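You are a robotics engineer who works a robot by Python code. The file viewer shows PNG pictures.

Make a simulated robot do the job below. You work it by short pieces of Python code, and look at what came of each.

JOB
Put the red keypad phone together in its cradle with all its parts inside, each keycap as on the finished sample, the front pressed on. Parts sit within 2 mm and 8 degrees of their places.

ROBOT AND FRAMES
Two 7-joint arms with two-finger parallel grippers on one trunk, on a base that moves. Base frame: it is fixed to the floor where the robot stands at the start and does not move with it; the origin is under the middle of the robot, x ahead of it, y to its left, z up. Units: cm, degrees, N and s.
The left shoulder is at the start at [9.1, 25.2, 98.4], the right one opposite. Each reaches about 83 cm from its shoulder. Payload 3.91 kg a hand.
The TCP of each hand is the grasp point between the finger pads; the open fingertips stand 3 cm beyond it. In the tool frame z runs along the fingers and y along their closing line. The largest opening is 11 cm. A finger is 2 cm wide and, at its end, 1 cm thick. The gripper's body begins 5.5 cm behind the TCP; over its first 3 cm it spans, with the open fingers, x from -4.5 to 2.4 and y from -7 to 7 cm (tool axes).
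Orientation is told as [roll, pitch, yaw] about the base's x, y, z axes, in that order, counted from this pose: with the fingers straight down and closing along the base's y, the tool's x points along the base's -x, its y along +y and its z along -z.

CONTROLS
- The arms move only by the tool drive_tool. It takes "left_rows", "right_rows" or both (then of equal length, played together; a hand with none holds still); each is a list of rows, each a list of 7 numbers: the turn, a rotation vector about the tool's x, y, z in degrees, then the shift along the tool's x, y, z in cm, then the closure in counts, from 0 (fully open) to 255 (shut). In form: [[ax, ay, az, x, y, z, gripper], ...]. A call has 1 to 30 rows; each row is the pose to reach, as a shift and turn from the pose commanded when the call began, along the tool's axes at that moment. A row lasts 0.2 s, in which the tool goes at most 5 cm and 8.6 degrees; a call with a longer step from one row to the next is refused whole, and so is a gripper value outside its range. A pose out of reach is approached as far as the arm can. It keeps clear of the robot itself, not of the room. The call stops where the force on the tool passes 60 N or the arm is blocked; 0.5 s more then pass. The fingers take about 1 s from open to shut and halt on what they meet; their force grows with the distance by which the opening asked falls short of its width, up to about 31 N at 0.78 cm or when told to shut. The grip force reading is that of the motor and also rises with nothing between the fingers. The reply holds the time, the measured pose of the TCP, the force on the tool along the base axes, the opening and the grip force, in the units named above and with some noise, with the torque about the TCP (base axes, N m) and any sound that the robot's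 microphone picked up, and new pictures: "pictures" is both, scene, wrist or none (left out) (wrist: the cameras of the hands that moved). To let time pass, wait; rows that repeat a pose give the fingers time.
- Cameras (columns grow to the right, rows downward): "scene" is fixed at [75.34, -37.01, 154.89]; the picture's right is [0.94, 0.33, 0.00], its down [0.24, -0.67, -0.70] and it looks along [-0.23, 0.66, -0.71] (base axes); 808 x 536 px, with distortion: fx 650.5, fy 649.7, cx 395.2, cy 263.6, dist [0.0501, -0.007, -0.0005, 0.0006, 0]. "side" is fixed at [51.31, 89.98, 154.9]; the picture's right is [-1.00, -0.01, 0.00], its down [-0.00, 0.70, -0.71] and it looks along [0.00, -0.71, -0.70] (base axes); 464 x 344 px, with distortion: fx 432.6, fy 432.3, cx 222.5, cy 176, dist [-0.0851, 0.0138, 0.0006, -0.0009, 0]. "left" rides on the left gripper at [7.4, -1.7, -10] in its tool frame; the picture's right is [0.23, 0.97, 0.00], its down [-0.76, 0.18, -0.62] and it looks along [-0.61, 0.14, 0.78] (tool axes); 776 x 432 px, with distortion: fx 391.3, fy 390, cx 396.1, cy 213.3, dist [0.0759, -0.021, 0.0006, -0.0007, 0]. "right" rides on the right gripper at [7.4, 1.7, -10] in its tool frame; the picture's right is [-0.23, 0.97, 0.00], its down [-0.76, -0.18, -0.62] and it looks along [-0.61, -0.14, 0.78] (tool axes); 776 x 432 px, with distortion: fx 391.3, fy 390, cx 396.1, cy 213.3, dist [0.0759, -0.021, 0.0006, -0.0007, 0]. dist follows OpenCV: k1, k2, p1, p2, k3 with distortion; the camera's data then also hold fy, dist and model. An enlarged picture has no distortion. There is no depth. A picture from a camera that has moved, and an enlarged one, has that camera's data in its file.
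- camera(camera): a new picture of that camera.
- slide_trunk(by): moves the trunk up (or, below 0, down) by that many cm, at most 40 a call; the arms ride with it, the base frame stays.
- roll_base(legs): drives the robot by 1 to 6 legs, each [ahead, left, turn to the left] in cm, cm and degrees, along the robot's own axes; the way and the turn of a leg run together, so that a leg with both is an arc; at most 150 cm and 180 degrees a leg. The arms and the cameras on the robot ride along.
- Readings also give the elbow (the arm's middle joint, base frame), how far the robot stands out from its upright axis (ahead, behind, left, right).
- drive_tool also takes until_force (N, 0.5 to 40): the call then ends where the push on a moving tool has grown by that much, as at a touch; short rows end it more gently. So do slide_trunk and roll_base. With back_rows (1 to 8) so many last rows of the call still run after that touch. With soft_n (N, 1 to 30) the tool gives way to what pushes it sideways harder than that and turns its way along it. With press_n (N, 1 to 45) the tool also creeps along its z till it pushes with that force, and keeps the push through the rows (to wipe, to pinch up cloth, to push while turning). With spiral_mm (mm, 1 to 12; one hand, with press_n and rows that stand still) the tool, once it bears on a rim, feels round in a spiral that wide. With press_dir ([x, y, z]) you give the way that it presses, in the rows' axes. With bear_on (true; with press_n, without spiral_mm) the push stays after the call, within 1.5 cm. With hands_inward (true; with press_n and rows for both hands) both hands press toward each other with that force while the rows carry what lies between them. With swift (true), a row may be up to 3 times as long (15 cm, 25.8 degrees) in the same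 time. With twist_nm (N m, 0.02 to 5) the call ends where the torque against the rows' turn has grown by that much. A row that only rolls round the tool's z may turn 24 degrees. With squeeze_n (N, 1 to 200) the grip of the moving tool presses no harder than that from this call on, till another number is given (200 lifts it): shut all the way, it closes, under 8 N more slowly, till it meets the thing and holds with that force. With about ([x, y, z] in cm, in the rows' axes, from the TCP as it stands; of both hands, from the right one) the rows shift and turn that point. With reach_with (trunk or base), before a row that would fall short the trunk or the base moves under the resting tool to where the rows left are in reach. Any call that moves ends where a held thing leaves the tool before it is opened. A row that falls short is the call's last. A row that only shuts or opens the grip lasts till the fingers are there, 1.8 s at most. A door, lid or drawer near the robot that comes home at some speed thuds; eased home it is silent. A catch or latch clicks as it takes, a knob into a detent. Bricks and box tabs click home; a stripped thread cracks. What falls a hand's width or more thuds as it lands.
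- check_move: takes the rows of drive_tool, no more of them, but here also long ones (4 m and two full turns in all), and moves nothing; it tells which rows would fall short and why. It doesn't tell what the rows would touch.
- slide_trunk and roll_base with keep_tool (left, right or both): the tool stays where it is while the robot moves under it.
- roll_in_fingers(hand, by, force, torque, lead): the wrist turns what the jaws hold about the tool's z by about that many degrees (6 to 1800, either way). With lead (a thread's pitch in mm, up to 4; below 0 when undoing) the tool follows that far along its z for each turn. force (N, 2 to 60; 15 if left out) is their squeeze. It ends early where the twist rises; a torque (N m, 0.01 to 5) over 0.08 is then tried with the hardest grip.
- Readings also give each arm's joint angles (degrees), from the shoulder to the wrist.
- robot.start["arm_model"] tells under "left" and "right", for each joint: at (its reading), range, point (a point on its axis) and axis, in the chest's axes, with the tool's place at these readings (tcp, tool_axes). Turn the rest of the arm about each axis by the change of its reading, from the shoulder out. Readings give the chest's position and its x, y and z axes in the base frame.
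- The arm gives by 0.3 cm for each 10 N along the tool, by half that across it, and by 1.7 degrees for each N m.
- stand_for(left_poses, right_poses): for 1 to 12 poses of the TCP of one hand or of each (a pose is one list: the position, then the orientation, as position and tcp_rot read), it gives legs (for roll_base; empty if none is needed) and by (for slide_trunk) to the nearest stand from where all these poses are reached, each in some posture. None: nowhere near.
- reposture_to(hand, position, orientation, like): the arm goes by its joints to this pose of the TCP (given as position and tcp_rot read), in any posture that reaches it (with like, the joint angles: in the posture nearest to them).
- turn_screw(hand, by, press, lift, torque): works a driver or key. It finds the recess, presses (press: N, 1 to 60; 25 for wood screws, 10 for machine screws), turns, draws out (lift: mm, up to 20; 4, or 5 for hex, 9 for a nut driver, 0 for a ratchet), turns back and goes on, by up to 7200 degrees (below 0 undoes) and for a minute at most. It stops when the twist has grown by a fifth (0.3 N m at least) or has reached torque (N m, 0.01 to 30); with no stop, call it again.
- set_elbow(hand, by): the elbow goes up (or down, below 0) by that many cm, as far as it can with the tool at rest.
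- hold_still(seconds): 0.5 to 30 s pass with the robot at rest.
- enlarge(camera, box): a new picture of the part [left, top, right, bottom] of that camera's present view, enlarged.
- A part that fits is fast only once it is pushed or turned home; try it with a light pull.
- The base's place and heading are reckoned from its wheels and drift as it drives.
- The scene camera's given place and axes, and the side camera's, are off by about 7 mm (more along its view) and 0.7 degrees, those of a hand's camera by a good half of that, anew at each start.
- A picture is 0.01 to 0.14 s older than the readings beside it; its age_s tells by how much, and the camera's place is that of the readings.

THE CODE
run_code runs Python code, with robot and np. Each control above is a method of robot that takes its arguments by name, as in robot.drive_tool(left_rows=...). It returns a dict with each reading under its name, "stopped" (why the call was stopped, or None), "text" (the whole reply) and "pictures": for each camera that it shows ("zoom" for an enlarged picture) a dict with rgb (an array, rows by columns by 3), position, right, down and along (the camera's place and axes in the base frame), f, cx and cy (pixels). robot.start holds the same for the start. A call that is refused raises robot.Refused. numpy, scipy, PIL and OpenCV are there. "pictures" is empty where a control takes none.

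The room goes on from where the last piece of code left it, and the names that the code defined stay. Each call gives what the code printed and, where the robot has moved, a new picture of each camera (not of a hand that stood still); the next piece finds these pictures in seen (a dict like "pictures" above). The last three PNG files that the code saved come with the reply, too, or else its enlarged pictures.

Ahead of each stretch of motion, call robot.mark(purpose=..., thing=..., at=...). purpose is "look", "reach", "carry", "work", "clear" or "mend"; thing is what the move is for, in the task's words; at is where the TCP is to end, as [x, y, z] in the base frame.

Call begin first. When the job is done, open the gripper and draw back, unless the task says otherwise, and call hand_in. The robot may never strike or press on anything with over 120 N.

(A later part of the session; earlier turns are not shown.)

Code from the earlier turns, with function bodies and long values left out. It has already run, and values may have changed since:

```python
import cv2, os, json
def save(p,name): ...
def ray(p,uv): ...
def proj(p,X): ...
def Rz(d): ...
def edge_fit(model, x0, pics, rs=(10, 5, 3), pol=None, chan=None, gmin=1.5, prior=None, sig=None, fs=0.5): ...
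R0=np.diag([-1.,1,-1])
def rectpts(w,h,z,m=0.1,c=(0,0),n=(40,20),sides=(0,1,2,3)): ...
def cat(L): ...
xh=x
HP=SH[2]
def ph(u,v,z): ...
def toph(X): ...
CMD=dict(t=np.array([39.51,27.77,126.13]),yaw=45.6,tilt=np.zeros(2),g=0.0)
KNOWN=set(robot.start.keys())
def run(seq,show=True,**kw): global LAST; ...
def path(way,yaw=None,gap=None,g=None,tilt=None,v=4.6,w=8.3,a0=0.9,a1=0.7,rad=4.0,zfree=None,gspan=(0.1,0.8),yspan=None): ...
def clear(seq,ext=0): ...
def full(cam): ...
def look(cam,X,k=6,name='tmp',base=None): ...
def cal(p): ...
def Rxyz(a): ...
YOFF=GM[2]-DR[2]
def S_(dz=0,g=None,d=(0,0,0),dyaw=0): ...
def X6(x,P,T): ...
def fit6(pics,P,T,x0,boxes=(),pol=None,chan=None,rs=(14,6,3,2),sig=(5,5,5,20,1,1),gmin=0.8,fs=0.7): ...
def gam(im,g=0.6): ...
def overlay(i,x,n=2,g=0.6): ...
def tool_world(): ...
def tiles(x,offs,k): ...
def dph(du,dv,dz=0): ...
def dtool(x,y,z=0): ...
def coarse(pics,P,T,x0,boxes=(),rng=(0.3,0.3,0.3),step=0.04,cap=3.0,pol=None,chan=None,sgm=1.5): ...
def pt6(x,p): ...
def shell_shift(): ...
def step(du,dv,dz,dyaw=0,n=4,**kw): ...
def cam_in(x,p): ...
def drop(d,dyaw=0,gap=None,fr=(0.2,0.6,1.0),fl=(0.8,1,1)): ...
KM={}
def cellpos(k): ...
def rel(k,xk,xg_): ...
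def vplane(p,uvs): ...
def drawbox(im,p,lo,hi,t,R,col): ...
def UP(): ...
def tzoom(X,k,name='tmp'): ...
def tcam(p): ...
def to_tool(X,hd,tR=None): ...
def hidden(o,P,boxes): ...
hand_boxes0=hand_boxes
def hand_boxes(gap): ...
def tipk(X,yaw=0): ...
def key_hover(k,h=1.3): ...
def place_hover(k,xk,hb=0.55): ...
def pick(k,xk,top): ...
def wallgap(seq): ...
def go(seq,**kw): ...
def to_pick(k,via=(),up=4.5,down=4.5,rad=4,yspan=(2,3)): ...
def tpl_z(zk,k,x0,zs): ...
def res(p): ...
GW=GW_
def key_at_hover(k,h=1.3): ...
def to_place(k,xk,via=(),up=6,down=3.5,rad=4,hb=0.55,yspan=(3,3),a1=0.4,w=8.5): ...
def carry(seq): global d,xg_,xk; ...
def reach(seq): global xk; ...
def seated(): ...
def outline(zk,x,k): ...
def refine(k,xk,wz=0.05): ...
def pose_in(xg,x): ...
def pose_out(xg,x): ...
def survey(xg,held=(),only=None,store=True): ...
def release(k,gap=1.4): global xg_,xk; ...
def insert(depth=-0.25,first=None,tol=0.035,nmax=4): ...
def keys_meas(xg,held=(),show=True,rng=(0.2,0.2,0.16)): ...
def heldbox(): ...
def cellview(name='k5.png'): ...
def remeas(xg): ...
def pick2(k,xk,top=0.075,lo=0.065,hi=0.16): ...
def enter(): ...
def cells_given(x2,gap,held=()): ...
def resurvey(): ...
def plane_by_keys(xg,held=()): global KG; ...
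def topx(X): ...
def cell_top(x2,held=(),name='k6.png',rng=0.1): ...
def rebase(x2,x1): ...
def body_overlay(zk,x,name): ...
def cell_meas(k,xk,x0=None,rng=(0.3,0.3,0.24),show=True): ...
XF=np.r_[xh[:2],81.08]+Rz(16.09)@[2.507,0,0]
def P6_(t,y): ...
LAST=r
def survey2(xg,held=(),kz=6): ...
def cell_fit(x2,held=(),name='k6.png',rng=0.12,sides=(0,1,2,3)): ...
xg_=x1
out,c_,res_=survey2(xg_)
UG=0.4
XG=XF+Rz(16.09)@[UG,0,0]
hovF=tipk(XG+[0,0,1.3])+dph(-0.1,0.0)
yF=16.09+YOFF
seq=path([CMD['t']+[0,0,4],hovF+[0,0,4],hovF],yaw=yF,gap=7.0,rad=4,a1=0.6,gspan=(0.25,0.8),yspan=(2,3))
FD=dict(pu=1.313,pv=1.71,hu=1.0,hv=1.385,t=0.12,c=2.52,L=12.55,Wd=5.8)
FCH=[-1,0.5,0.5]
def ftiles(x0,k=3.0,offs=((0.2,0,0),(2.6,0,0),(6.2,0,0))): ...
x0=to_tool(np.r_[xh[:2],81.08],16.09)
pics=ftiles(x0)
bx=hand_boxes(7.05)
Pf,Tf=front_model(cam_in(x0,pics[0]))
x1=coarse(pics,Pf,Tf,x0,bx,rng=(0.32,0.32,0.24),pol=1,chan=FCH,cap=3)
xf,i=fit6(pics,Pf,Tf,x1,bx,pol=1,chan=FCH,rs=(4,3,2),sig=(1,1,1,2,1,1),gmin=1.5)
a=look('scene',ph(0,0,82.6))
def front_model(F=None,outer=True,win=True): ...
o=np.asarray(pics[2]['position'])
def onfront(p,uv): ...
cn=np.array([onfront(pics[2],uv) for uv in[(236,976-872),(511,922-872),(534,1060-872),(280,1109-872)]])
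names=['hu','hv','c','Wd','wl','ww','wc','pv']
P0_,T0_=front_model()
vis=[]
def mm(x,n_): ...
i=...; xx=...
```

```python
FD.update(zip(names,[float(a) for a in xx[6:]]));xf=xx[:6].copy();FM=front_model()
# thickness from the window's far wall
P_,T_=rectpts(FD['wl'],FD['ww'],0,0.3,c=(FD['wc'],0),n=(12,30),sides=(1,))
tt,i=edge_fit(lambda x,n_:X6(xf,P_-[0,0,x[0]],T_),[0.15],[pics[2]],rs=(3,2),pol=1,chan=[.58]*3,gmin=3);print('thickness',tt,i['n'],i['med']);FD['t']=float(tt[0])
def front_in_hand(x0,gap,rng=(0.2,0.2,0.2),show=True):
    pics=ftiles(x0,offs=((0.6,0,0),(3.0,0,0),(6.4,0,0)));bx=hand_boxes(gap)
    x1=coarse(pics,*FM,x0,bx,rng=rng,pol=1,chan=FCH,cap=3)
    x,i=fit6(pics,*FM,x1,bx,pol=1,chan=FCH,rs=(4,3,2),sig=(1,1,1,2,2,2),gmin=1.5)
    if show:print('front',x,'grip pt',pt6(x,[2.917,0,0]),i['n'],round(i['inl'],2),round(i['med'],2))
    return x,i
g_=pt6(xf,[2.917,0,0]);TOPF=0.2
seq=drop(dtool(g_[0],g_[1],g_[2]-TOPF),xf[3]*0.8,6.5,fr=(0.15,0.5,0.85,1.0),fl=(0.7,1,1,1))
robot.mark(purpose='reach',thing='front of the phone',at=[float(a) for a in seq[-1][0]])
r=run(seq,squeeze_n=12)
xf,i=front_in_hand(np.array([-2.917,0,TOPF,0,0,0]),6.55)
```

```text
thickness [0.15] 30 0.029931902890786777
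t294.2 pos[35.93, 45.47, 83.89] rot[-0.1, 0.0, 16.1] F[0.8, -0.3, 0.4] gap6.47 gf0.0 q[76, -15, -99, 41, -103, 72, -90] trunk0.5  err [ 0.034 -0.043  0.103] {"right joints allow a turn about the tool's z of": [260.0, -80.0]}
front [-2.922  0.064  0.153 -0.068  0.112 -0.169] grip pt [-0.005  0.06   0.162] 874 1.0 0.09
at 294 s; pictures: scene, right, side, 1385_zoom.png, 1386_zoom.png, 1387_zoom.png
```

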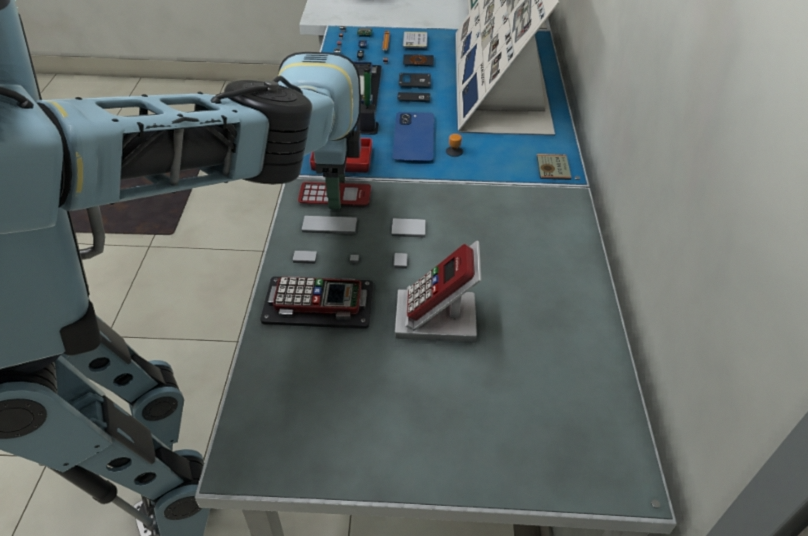

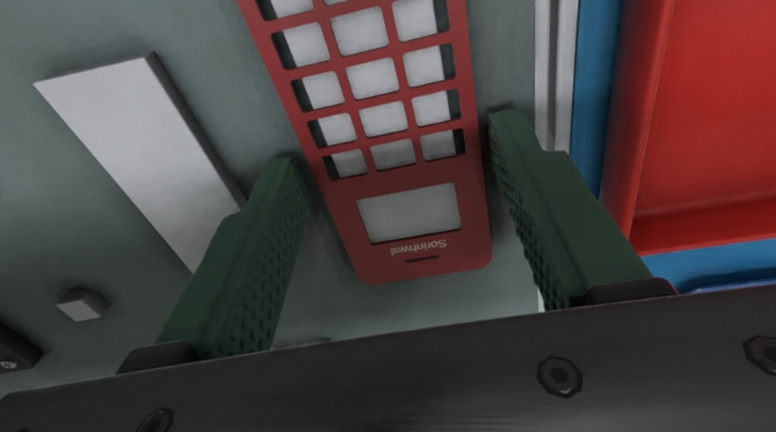

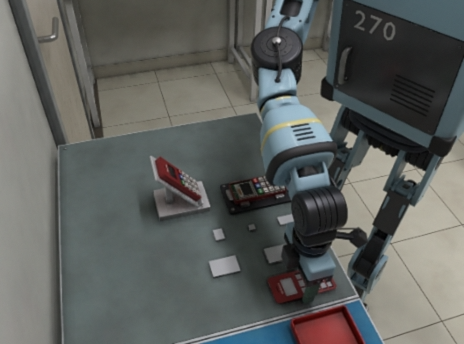

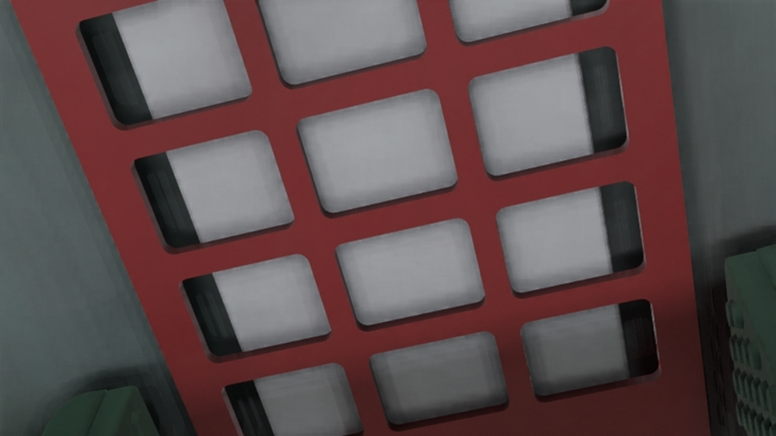

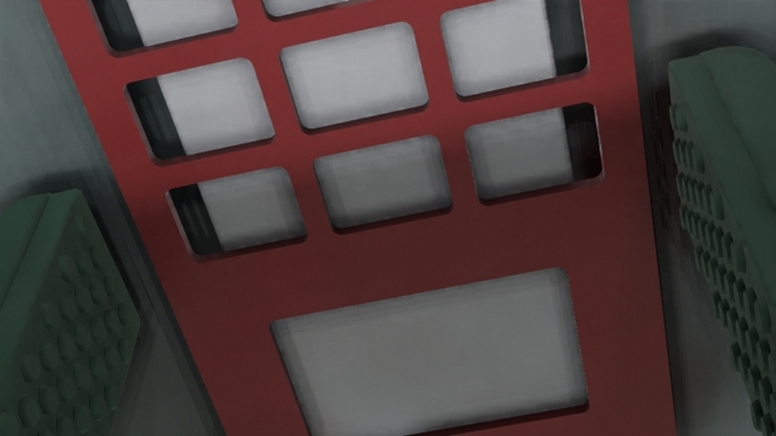

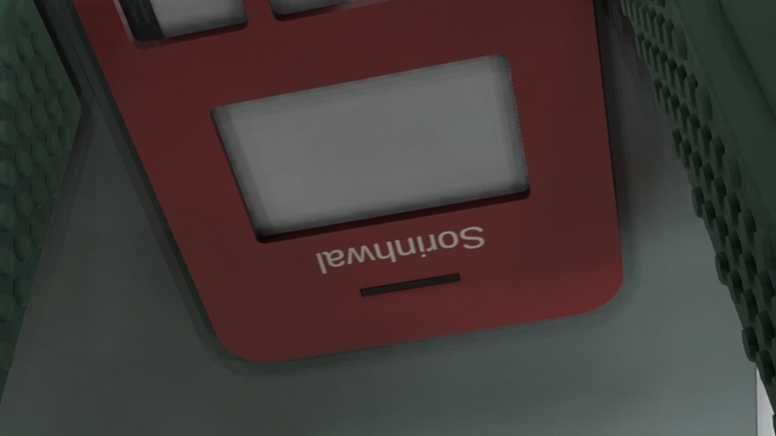

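```python
s_=S_(-0.05);r=run([s_,s_[:3]+(255,)],squeeze_n=12)
xf,i=front_in_hand(xf,5.85,rng=(0.12,0.12,0.12))
z=tzoom([0,0,0],2.6,'r_f');save(gam(z['rgb']),'f1.png')
```

```text
t295.3 pos[35.85, 45.59, 83.85] rot[-0.2, 0.0, 16.2] F[0.2, 0.4, -0.4] gap5.73 gf11.2 q[76, -16, -99, 41, -103, 72, -90] trunk0.5  err [-0.046  0.077  0.113] {"right joints allow a turn about the tool's z of": [260.0, -80.0]}
front [-2.917 -0.007  0.162  0.003  0.56  -0.177] grip pt [-0.    -0.006  0.171] 847 0.97 0.09
at 295 s; pictures: scene, right, side, f1.png
```

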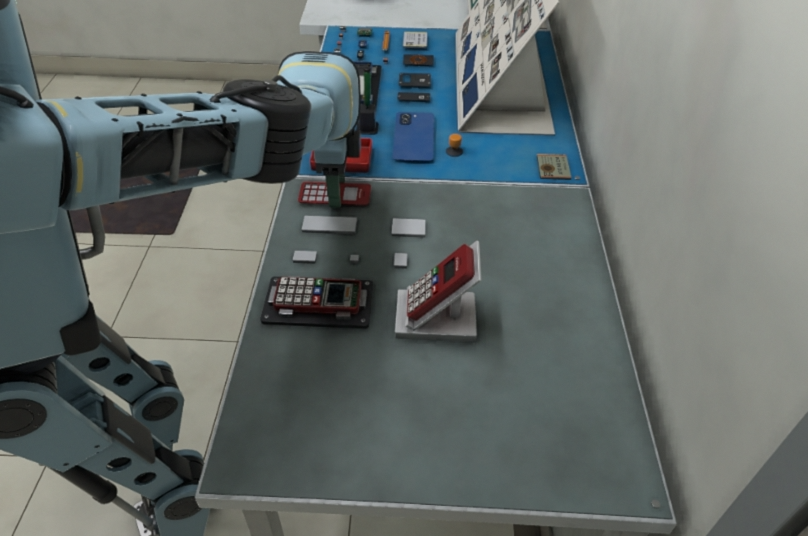

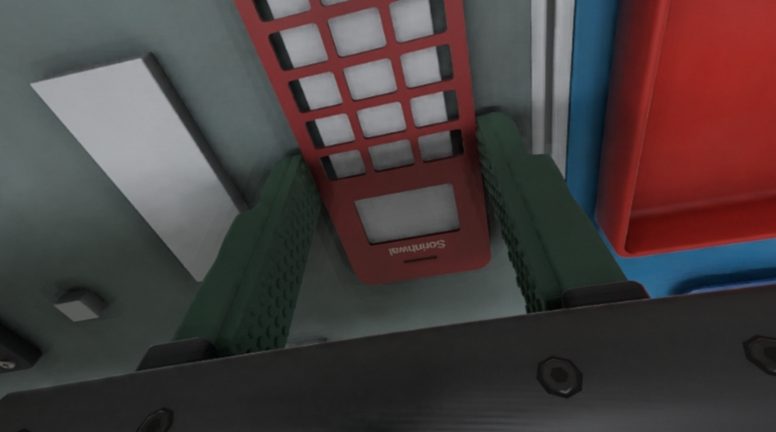

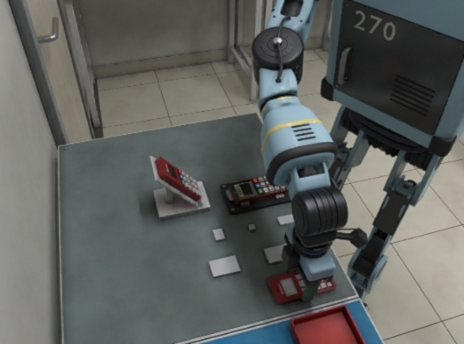

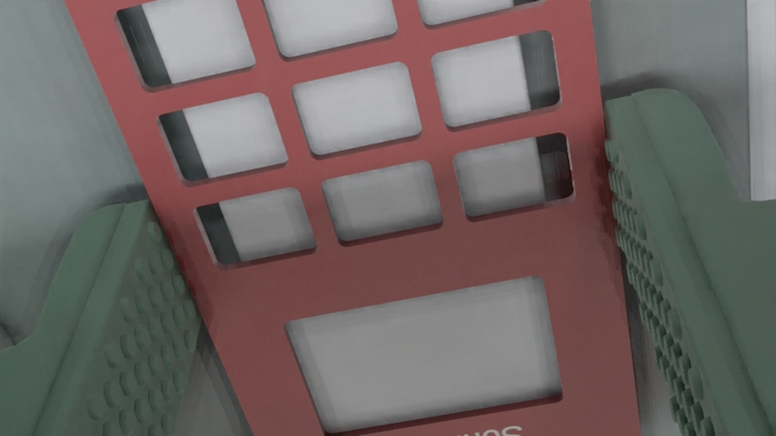

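```python
yP=GW[3]-xf[3]
Xt=np.r_[GW[:2],83.13+0.15+0.6]-Rz(yP)@xf[:3];hovP=tipk(Xt)+dph(-0.14,-0.01)
seq=path([CMD['t']+[0,0,5],hovP+[0,0,2.5],hovP],yaw=yP+YOFF,rad=3.5,a0=0.45,a1=0.4,v=4.0);print(len(seq),clear(seq,ext=6),toph(hovP),yP+YOFF)
robot.mark(purpose='carry',thing='front of the phone',at=[float(a) for a in hovP-[0,0,0.95]])
r=go(seq)
xf,i=front_in_hand(xf,5.85,rng=(0.12,0.12,0.12))
z=tzoom([0,0,0],2.6,'r_f');save(gam(z['rgb']),'f1.png')
```

```text
17 4.73 [ 0.263 -0.123 86.682] 15.752832424031823
t299.2 pos[43.37, 21.17, 86.83] rot[0.1, -0.1, 15.7] F[-0.5, -0.3, 0.4] gap5.73 gf11.4 q[80, 33, -105, 112, -114, 73, -65] trunk0.5  err [-0.009  0.026  0.148] {"right joints allow a turn about the tool's z of": [270.0, -110.0]}
front [-2.914 -0.01   0.158  0.013  0.61  -0.189] grip pt [ 0.003 -0.009  0.167] 808 0.93 0.19
at 299 s; pictures: scene, right, side, f1.png
```

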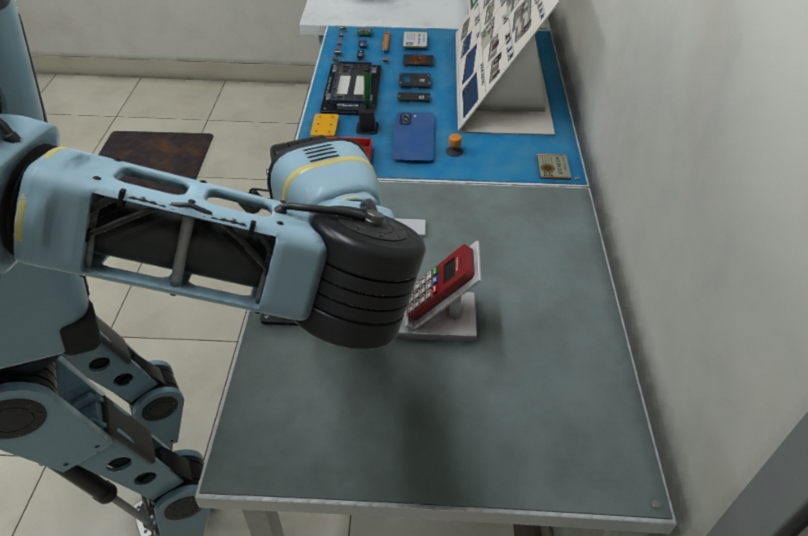

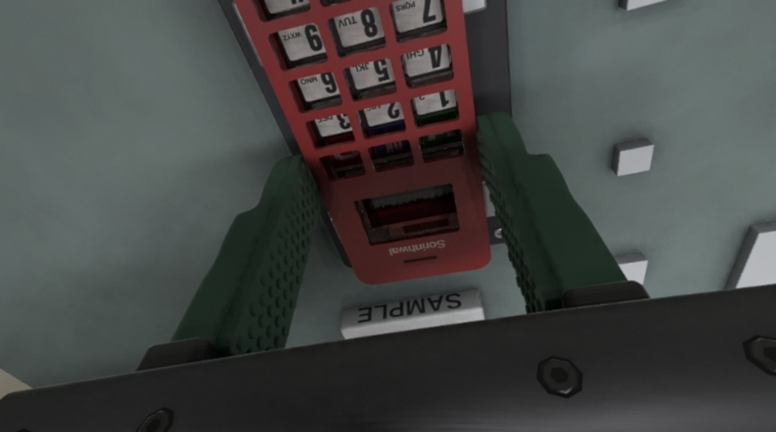

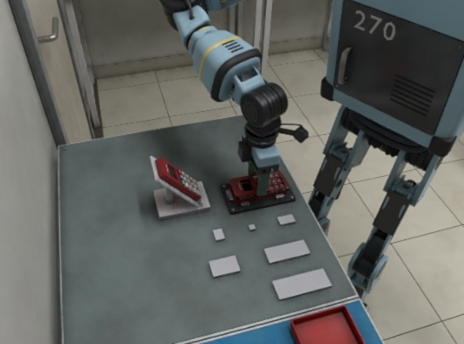

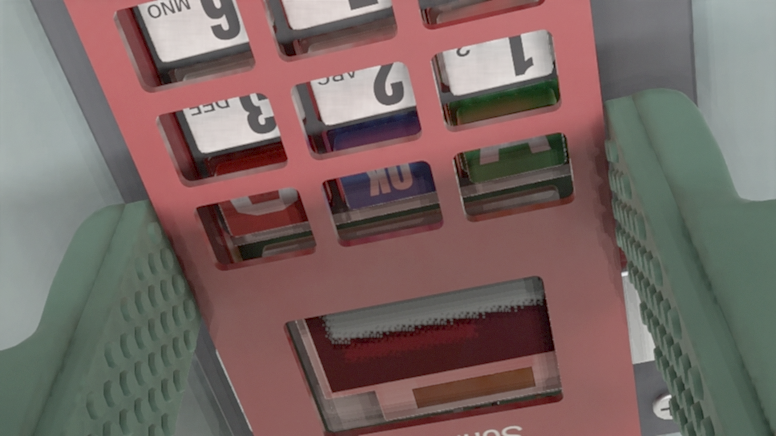

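```python
o_red=np.asarray(tcam(full('right'))['position'])
KF={}
for j,(p,pz) in out.items():
    # pose at the common key height, from the survey made over the red cell
    cam_g=pose_in(xg_,np.r_[o_red,0,0,0])[:3];zt=0.505+0.057
    q=cam_g+(p[:3]-cam_g)*(zt-cam_g[2])/(p[2]-cam_g[2]);s_=(zt-cam_g[2])/(p[2]-cam_g[2])
    KF[j]=(np.r_[q[:2],0,p[3],0,0],s_)
offs=np.array([KF[j][0][:2]-cellpos(j)[:2] for j in KF]);mo=offs.mean(0);print(mo,(offs-mo).round(3).T)
KP_=[X6(KF[j][0]-np.r_[mo,0,0,0,0],KM[j][0]*KF[j][1],KM[j][1]) for j in KF];KPp=np.vstack([a for a,b in KP_]);KPt=np.vstack([b for a,b in KP_])
def thru(o,Q,xf,m=0.05):
    R=Rxyz([xf[4],xf[5],xf[3]]);oo=R.T@(o-xf[:3]);q=(Q-xf[:3])@R;ok=np.ones(len(Q),bool);cell=None
    for z_ in(0,-FD['t']):
        t_=(z_-oo[2])/(q[:,2]-oo[2]);X=oo+(q-oo)*t_[:,None];a=np.clip(np.round(X[:,0]/FD['pu']),-2,2);b=np.clip(np.round(X[:,1]/FD['pv']),-1,1)
        ins=(np.abs(X[:,0]-a*FD['pu'])<FD['hu']/2-m)&(np.abs(X[:,1]-b*FD['pv'])<FD['hv']/2-m);ok&=ins|(t_>1)
    return ok
def keys_thru(x0,xf,rng=(0.3,0.3,0.24),gap=5.85):
    pics=tiles(x0,((-0.6,0.85,0),(-0.6,-0.85,0),(1.6,0.85,0),(1.6,-0.85,0)),4.5);o=np.asarray(pics[0]['position']);bx=hand_boxes(gap);x=x0
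    for it,(rg,m) in enumerate([(rng,0.1),((0.06,0.06,0.06),0.05)]):
        v=thru(o,X6(x,KPp,KPt)[0],xf,m);x=coarse(pics,KPp[v][::3],KPt[v][::3],x,bx,rng=rg,step=0.03 if it==0 else 0.02,pol=1,chan=[1,0,0],cap=6)
        v=thru(o,X6(x,KPp,KPt)[0],xf,m);x,i=fit6(pics,KPp[v],KPt[v],x,bx,pol=1,chan=[1,0,0],rs=(3,2,2),sig=(1,1,1,2,0.05,0.05),gmin=2)
    return x,i
def frel(xf,xk_):
    p=pose_in(xk_,xf);p[2]-=FD['t'];return p
x0=to_tool(np.r_[GW[:2],83.13],GW[3]);print(x0)
xq_,i=keys_thru(x0,xf);print(xq_,i['n'],i['inl'],i['med']);print('front vs keys',frel(xf,xq_));save(overlay(i,xq_,2),'f2.png')
```

```text
[0.007 0.024] [[ 0.013  0.01   0.001  0.004 -0.008 -0.014 -0.013 -0.008 -0.005 -0.009 -0.005  0.009 -0.004  0.027]
 [-0.007 -0.013 -0.002 -0.014 -0.003  0.017  0.021  0.012  0.013 -0.001 -0.018  0.     0.019 -0.023]]
[-2.842  0.008 -0.673  0.145 -0.201 -0.045]
[-2.921  0.026 -0.623  0.729  0.198  0.365] 5194 0.9603388525221409 0.24066992097128492
front vs keys [ 0.002 -0.033  0.631 -0.714  0.416 -0.556]
at 299 s; pictures: f2.png
```

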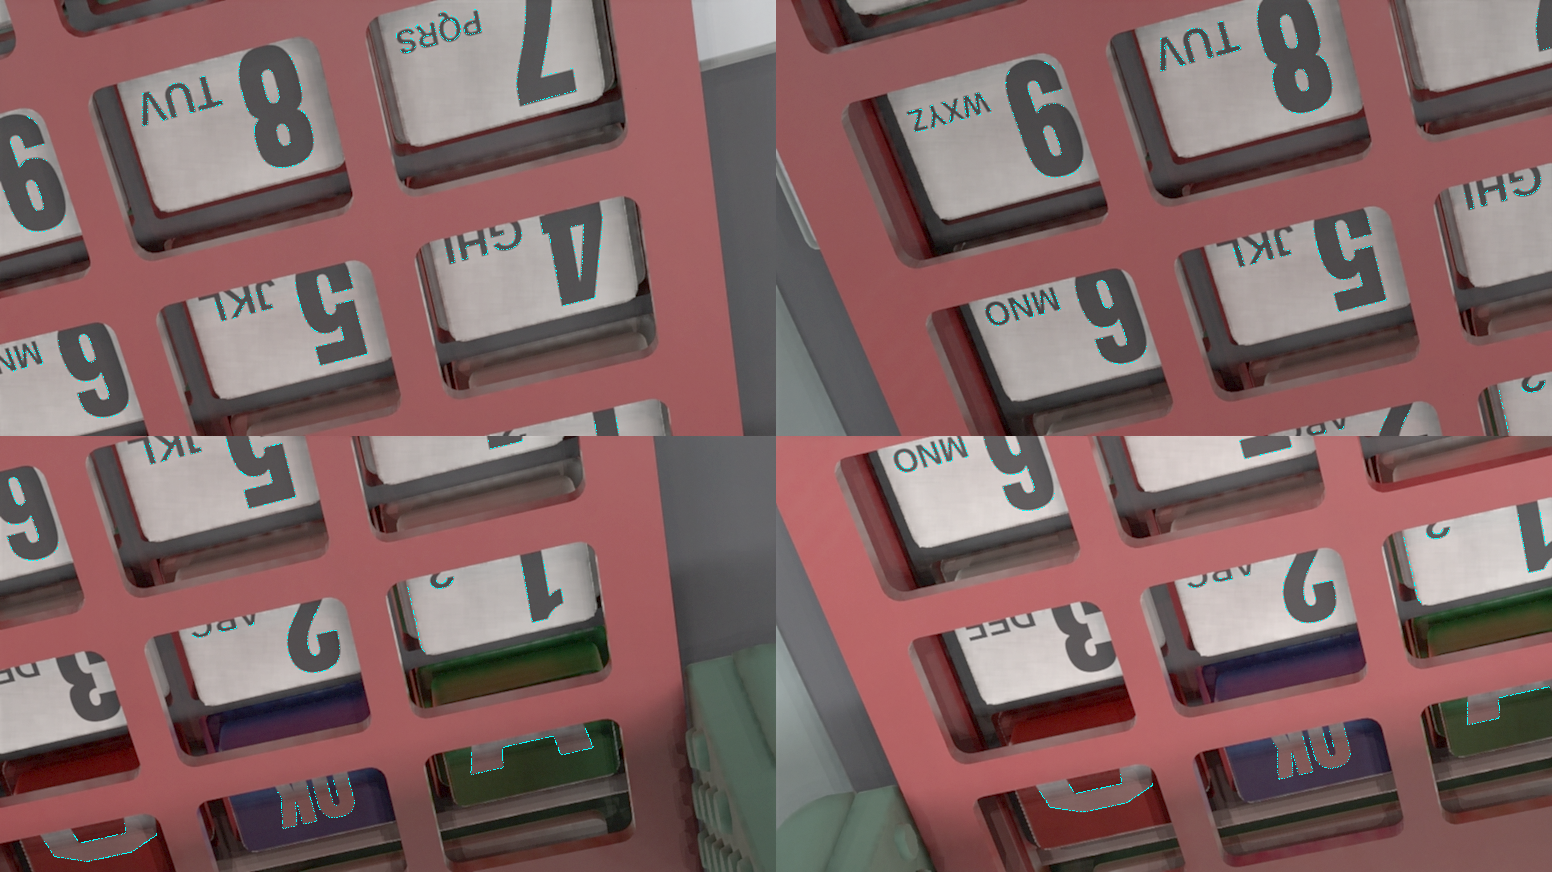

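```python
def fstep(du,dv,dz,dyaw=0,n=3):
    global xf,xq_,df
    r=step(du,dv,dz,dyaw,n=n,show=False)
    xf,i1=front_in_hand(xf,5.85,rng=(0.08,0.08,0.08),show=False)
    x0=xq_.copy();x0[:3]-=Rz(-CMD['yaw'])@dph(du,dv,dz);x0[4:]=(0.1,0.1)
    xq_,i=keys_thru(x0,xf,rng=(0.15,0.15,0.12));df=frel(xf,xq_)
    print('cmd',np.array([du,dv,dz,dyaw]),'front vs keys',df,'F',Rz(-HP)@r['right_ft_force'],'front',xf,round(i1['inl'],2),'keys',xq_,i['n'],round(i['inl'],2),{a:b for a,b in r.items() if a not in KNOWN and 'allow' not in a})
    z=tzoom([-1.5,0,0],3,'r_f');save(gam(z['rgb']),'f1.png')
    a=look('side',ph(0,0,82.8),k=6);save(cv2.resize(gam(a['rgb']),None,fx=2,fy=2,interpolation=cv2.INTER_CUBIC),'f3.png')
fstep(0.0,0.04,-0.48,0.4,n=4)
```

```text
cmd [ 0.    0.04 -0.48  0.4 ] front vs keys [ 0.023 -0.018  0.075 -0.249  0.435 -0.667] F [-0.575  0.894  0.   ] front [-2.915 -0.01   0.156  0.016  0.648 -0.201] 0.92 keys [-2.939  0.009 -0.07   0.267  0.215  0.464] 7321 0.96 {}
at 300 s; pictures: scene, right, side, f1.png, f3.png
```

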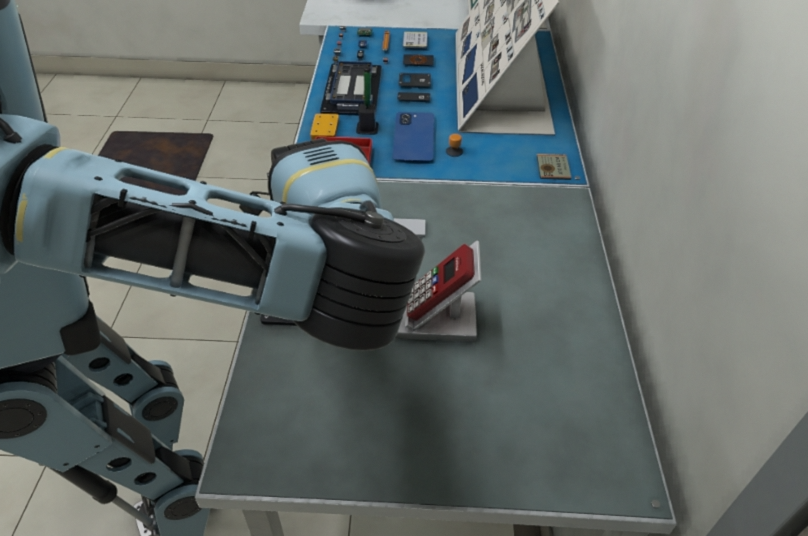

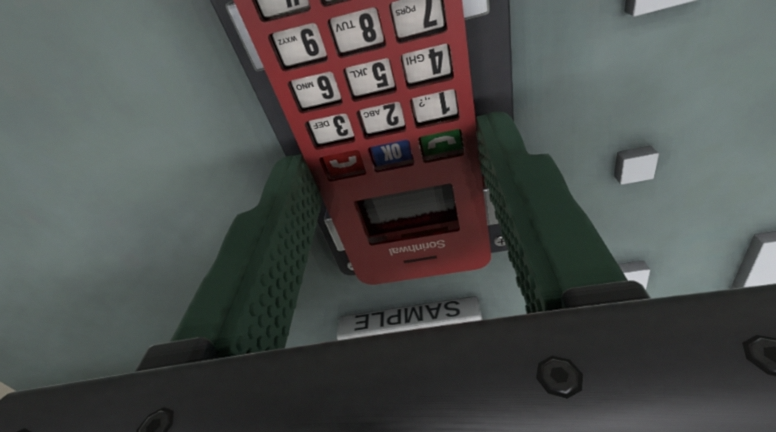

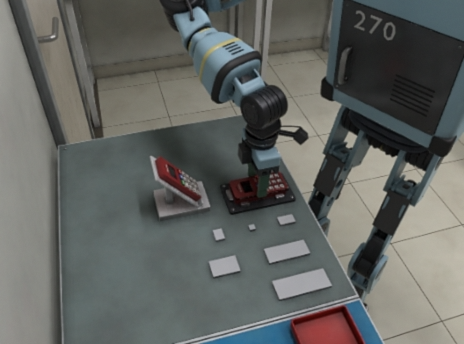

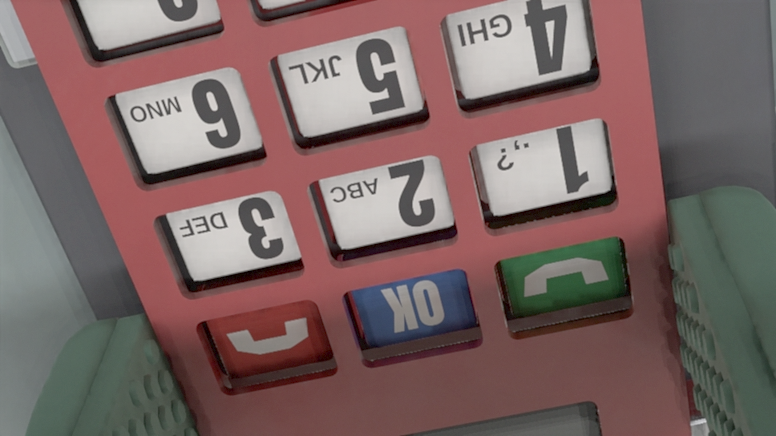

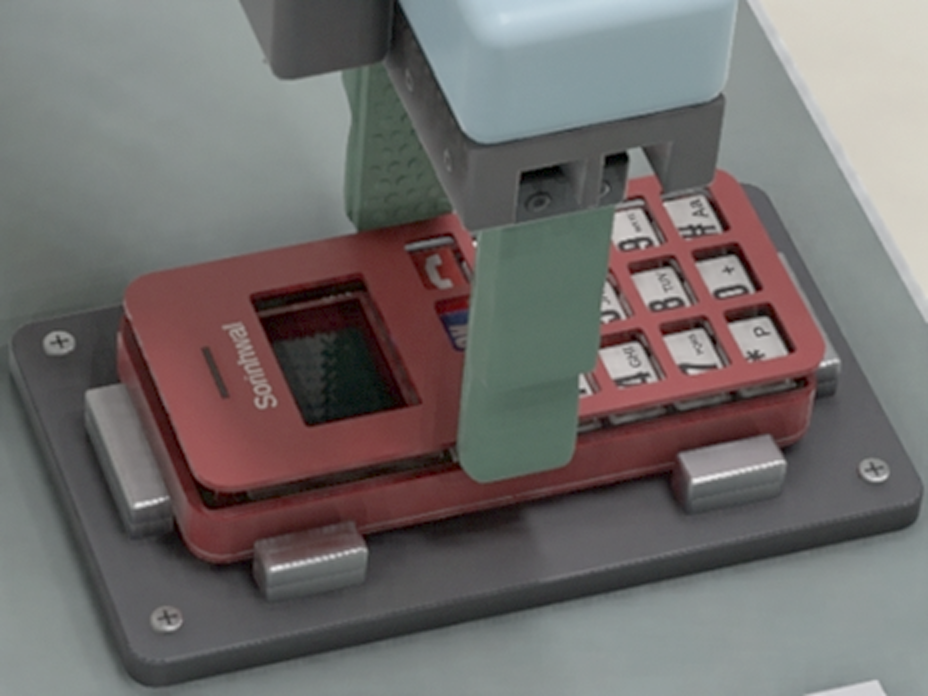

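```python
fstep(-0.005,0.005,-0.41,0.0,n=6)
```

```text
cmd [-0.005  0.005 -0.41   0.   ] front vs keys [ 0.053 -0.004 -0.253 -0.252  0.415 -0.655] F [-0.041  0.22   0.4  ] front [-2.912 -0.009  0.157  0.002  0.602 -0.175] 0.86 keys [-2.964 -0.005  0.26   0.256  0.189  0.479] 7188 0.96 {}
at 302 s; pictures: scene, right, side, f1.png, f3.png
```

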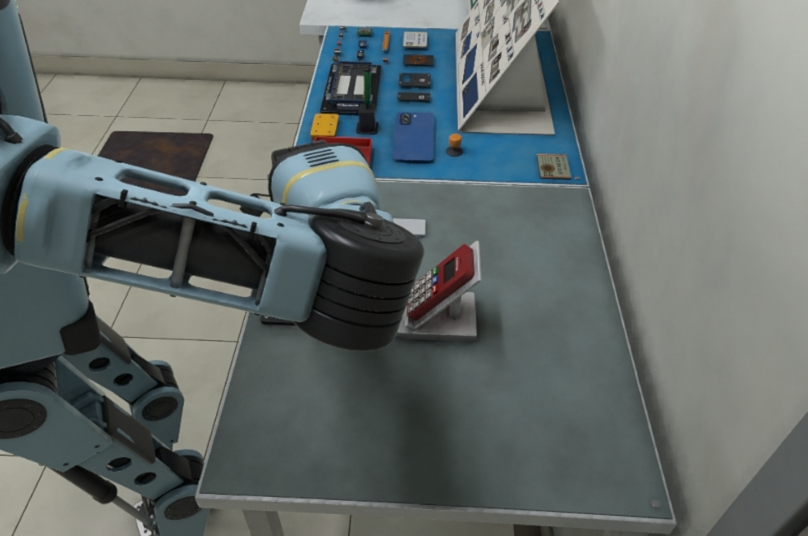

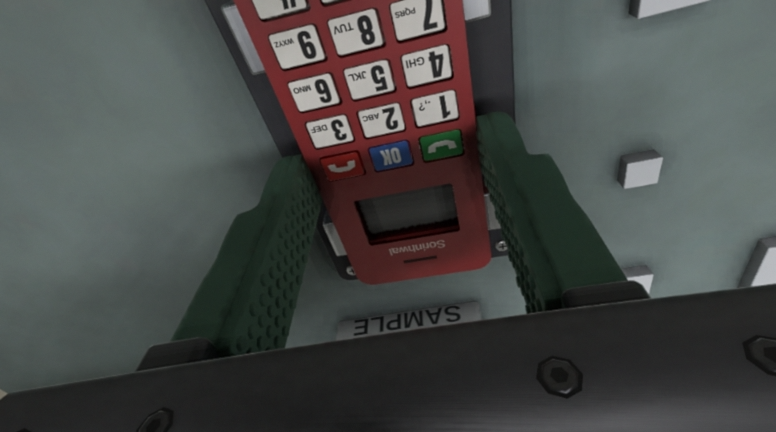

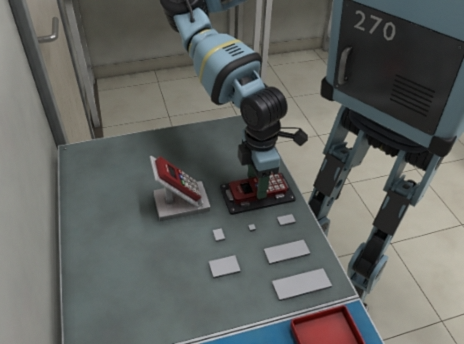

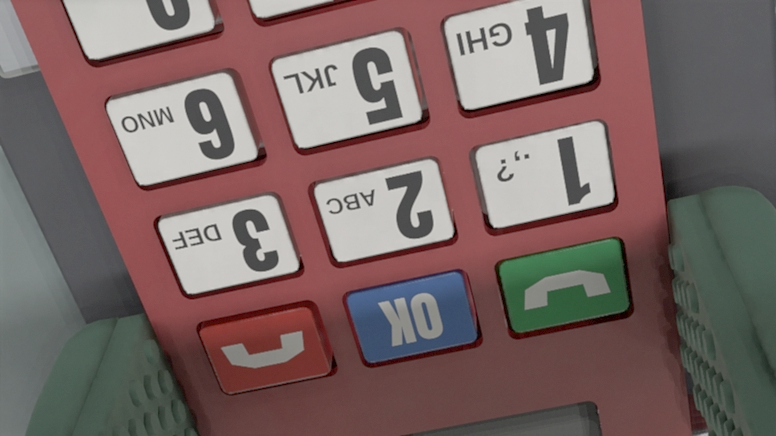

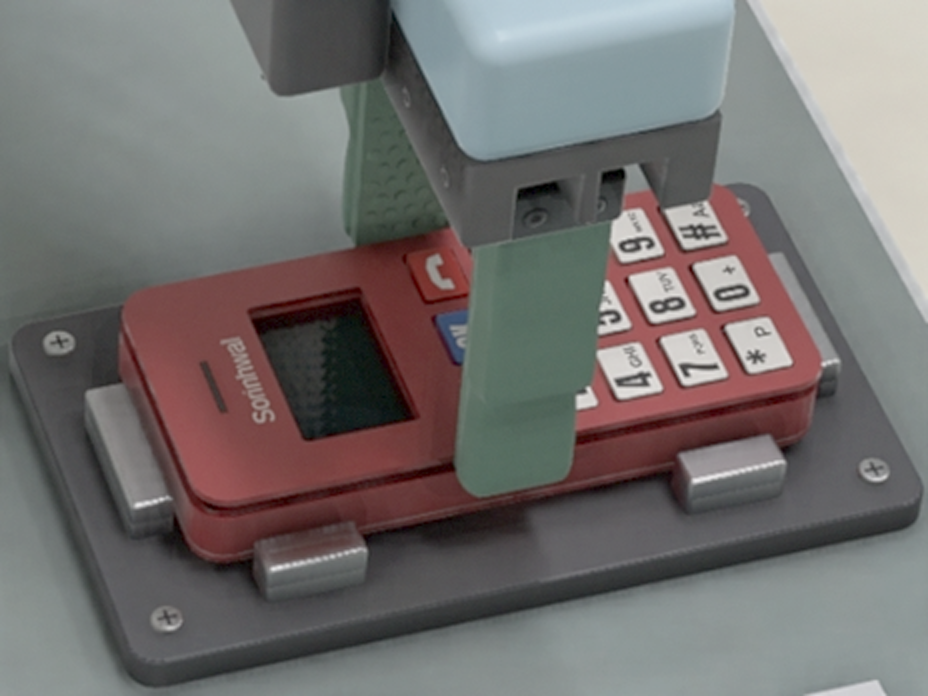

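```python
def front_fixed(x0,cams=('side',),zsig=0.01,tsig=0.3,boxes=True):
    pics=[cal(look(c,ph(0,0,82.8),k=6)) for c in cams];t_,R_w=tool_world();M=R0@R_w.T;vis=[]
    for p in pics:
        Q=X6(x0,*FM)[0];u=proj(p,Q);H_,W_=p['rgb'].shape[:2]
        v=(u[:,0]>4)&(u[:,0]<W_-4)&(u[:,1]>4)&(u[:,1]<H_-4)
        tt=lambda X:(np.asarray(X)-t_-R_w@[0,0,3])@M.T
        B_=[((lo[0]-0.2,lo[1]-0.2,lo[2]-0.1),(hi[0]+0.2,hi[1]+0.2,hi[2])) for lo,hi in hand_boxes0(LAST['right_finger_gap'])]
        v&=~hidden(tt(p['position']),tt(Q),B_);n_h=15*28;v[:n_h]=False;vis.append(v)
    m=lambda x,n_:X6(x,FM[0][vis[n_]],FM[1][vis[n_]])
    x,i=edge_fit(m,x0,pics,rs=(3,2,2),pol=1,chan=FCH,gmin=1.5,sig=(1,1,zsig,2,tsig,tsig),fs=0.4);i['pics']=pics;i['m']=m
    c=toph(pt6(x,[FD['c'],0,0]));print('front centre',c,'yaw',round(x[3]-HP,2),'tilt',x[4:],i['n'],round(i['med'],2));return x,i
x0=np.r_[ph(-2.5,0,83.13-0.253+0.15),HP,0.4,-0.3]
xw,i=front_fixed(x0,tsig=0.02);save(cv2.resize(overlay(i,xw,1),None,fx=2,fy=2,interpolation=cv2.INTER_NEAREST),'f2.png')
print(shell_shift())
```

```text
front centre [-0.051 -0.062 83.039] yaw 0.25 tilt [ 0.397 -0.303] 180 0.19
[[ 0.118 -0.006 -0.02 ]
 [ 0.2    0.2    0.098]
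 [-0.012  0.036  0.972]
 [ 0.035  0.076  0.883]]
at 302 s; pictures: f2.png
```

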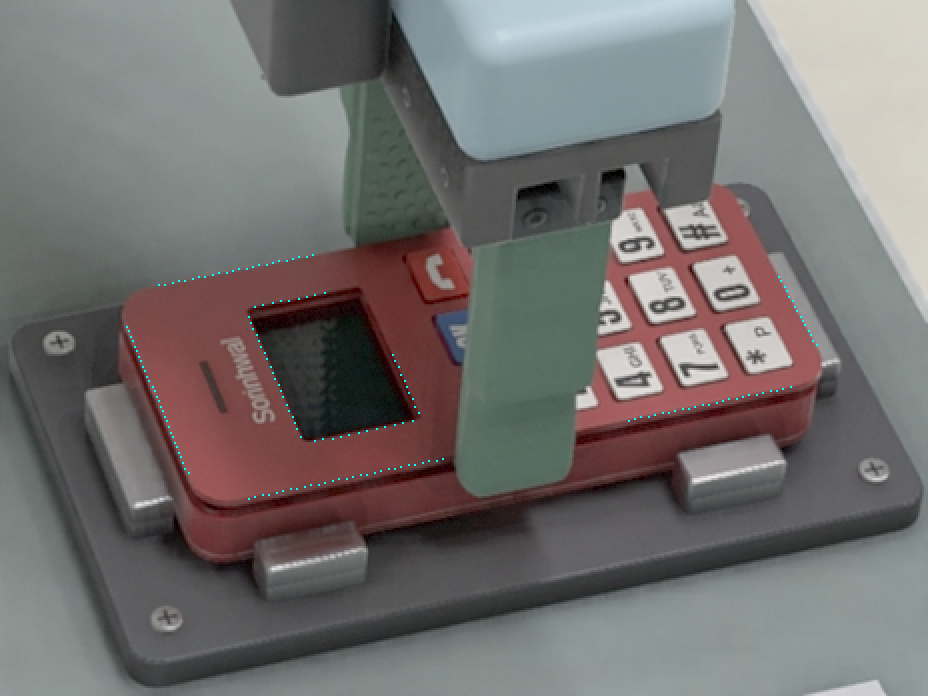

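```python
fstep(0.05,0.025,-0.09,0.0,n=3)
x0=xw.copy();x0[2]=83.13+df[2]+0.15
xw,i=front_fixed(x0,tsig=0.02)
```

```text
cmd [ 0.05   0.025 -0.09   0.   ] front vs keys [ 0.053 -0.002 -0.36  -0.245  0.377 -0.642] F [-0.399 -0.301  1.2  ] front [-2.916 -0.009  0.158  0.015  0.618 -0.177] 0.74 keys [-2.968 -0.009  0.368  0.263  0.243  0.465] 7100 0.96 {}
front centre [-0.057 -0.085 82.934] yaw 0.25 tilt [ 0.392 -0.303] 175 0.14
at 302 s; pictures: scene, side, f1.png, f3.png
```

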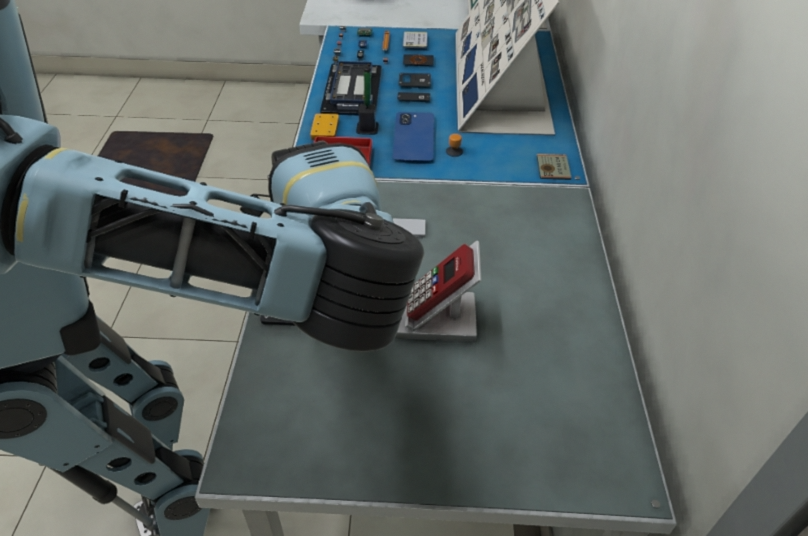

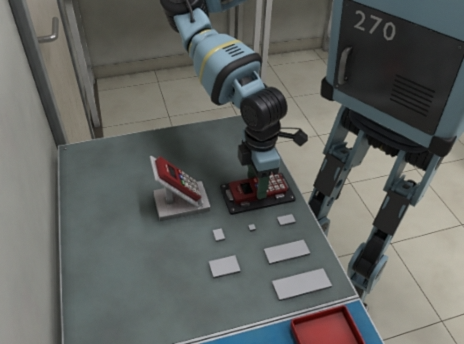

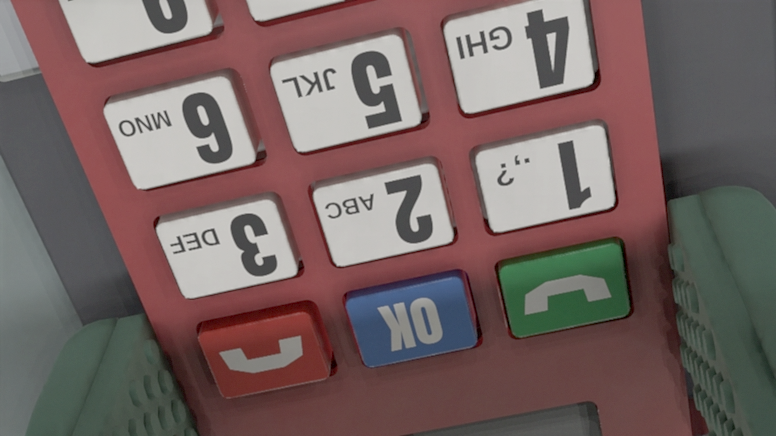

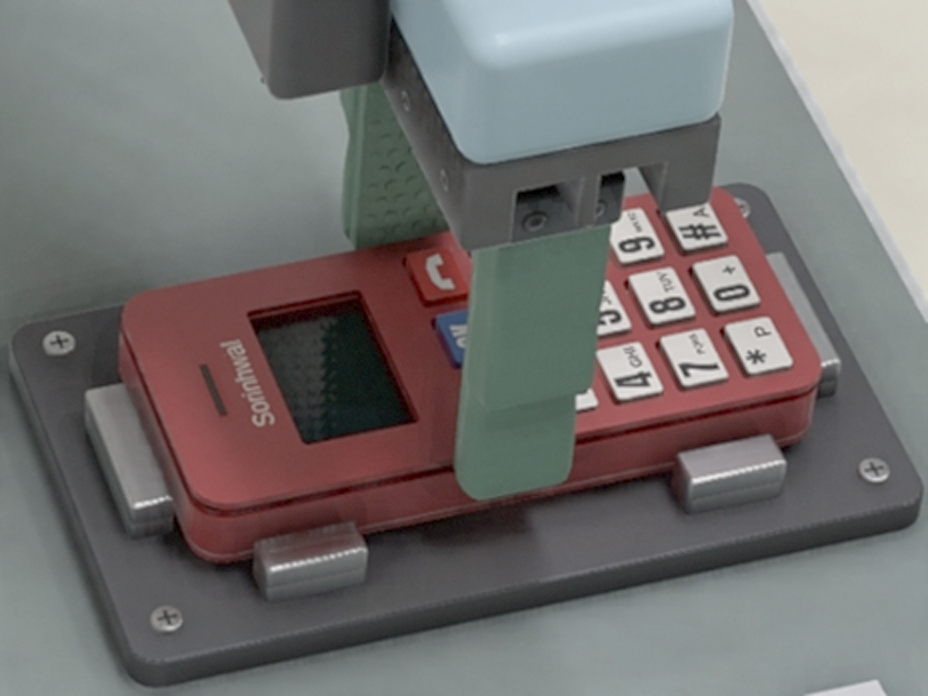

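```python
fstep(0.035,0.03,0.0,0.0,n=2)
x0=xw.copy();x0[2]=83.13+df[2]+0.15
xw,i=front_fixed(x0,tsig=0.02);print(shell_shift()[2:])
```

```text
cmd [0.035 0.03  0.    0.   ] front vs keys [ 0.058  0.042 -0.334  0.059  0.355 -0.767] F [ 0.052 -1.264  0.9  ] front [-2.917 -0.011  0.16   0.019  0.674 -0.17 ] 0.78 keys [-2.972 -0.054  0.344 -0.035  0.319  0.598] 7088 0.77 {}
front centre [ 0.003  0.036 82.957] yaw 0.34 tilt [ 0.385 -0.307] 173 0.17
[[-0.013  0.044  0.969]
 [ 0.027  0.083  0.873]]
at 303 s; pictures: scene, side, f1.png, f3.png
```

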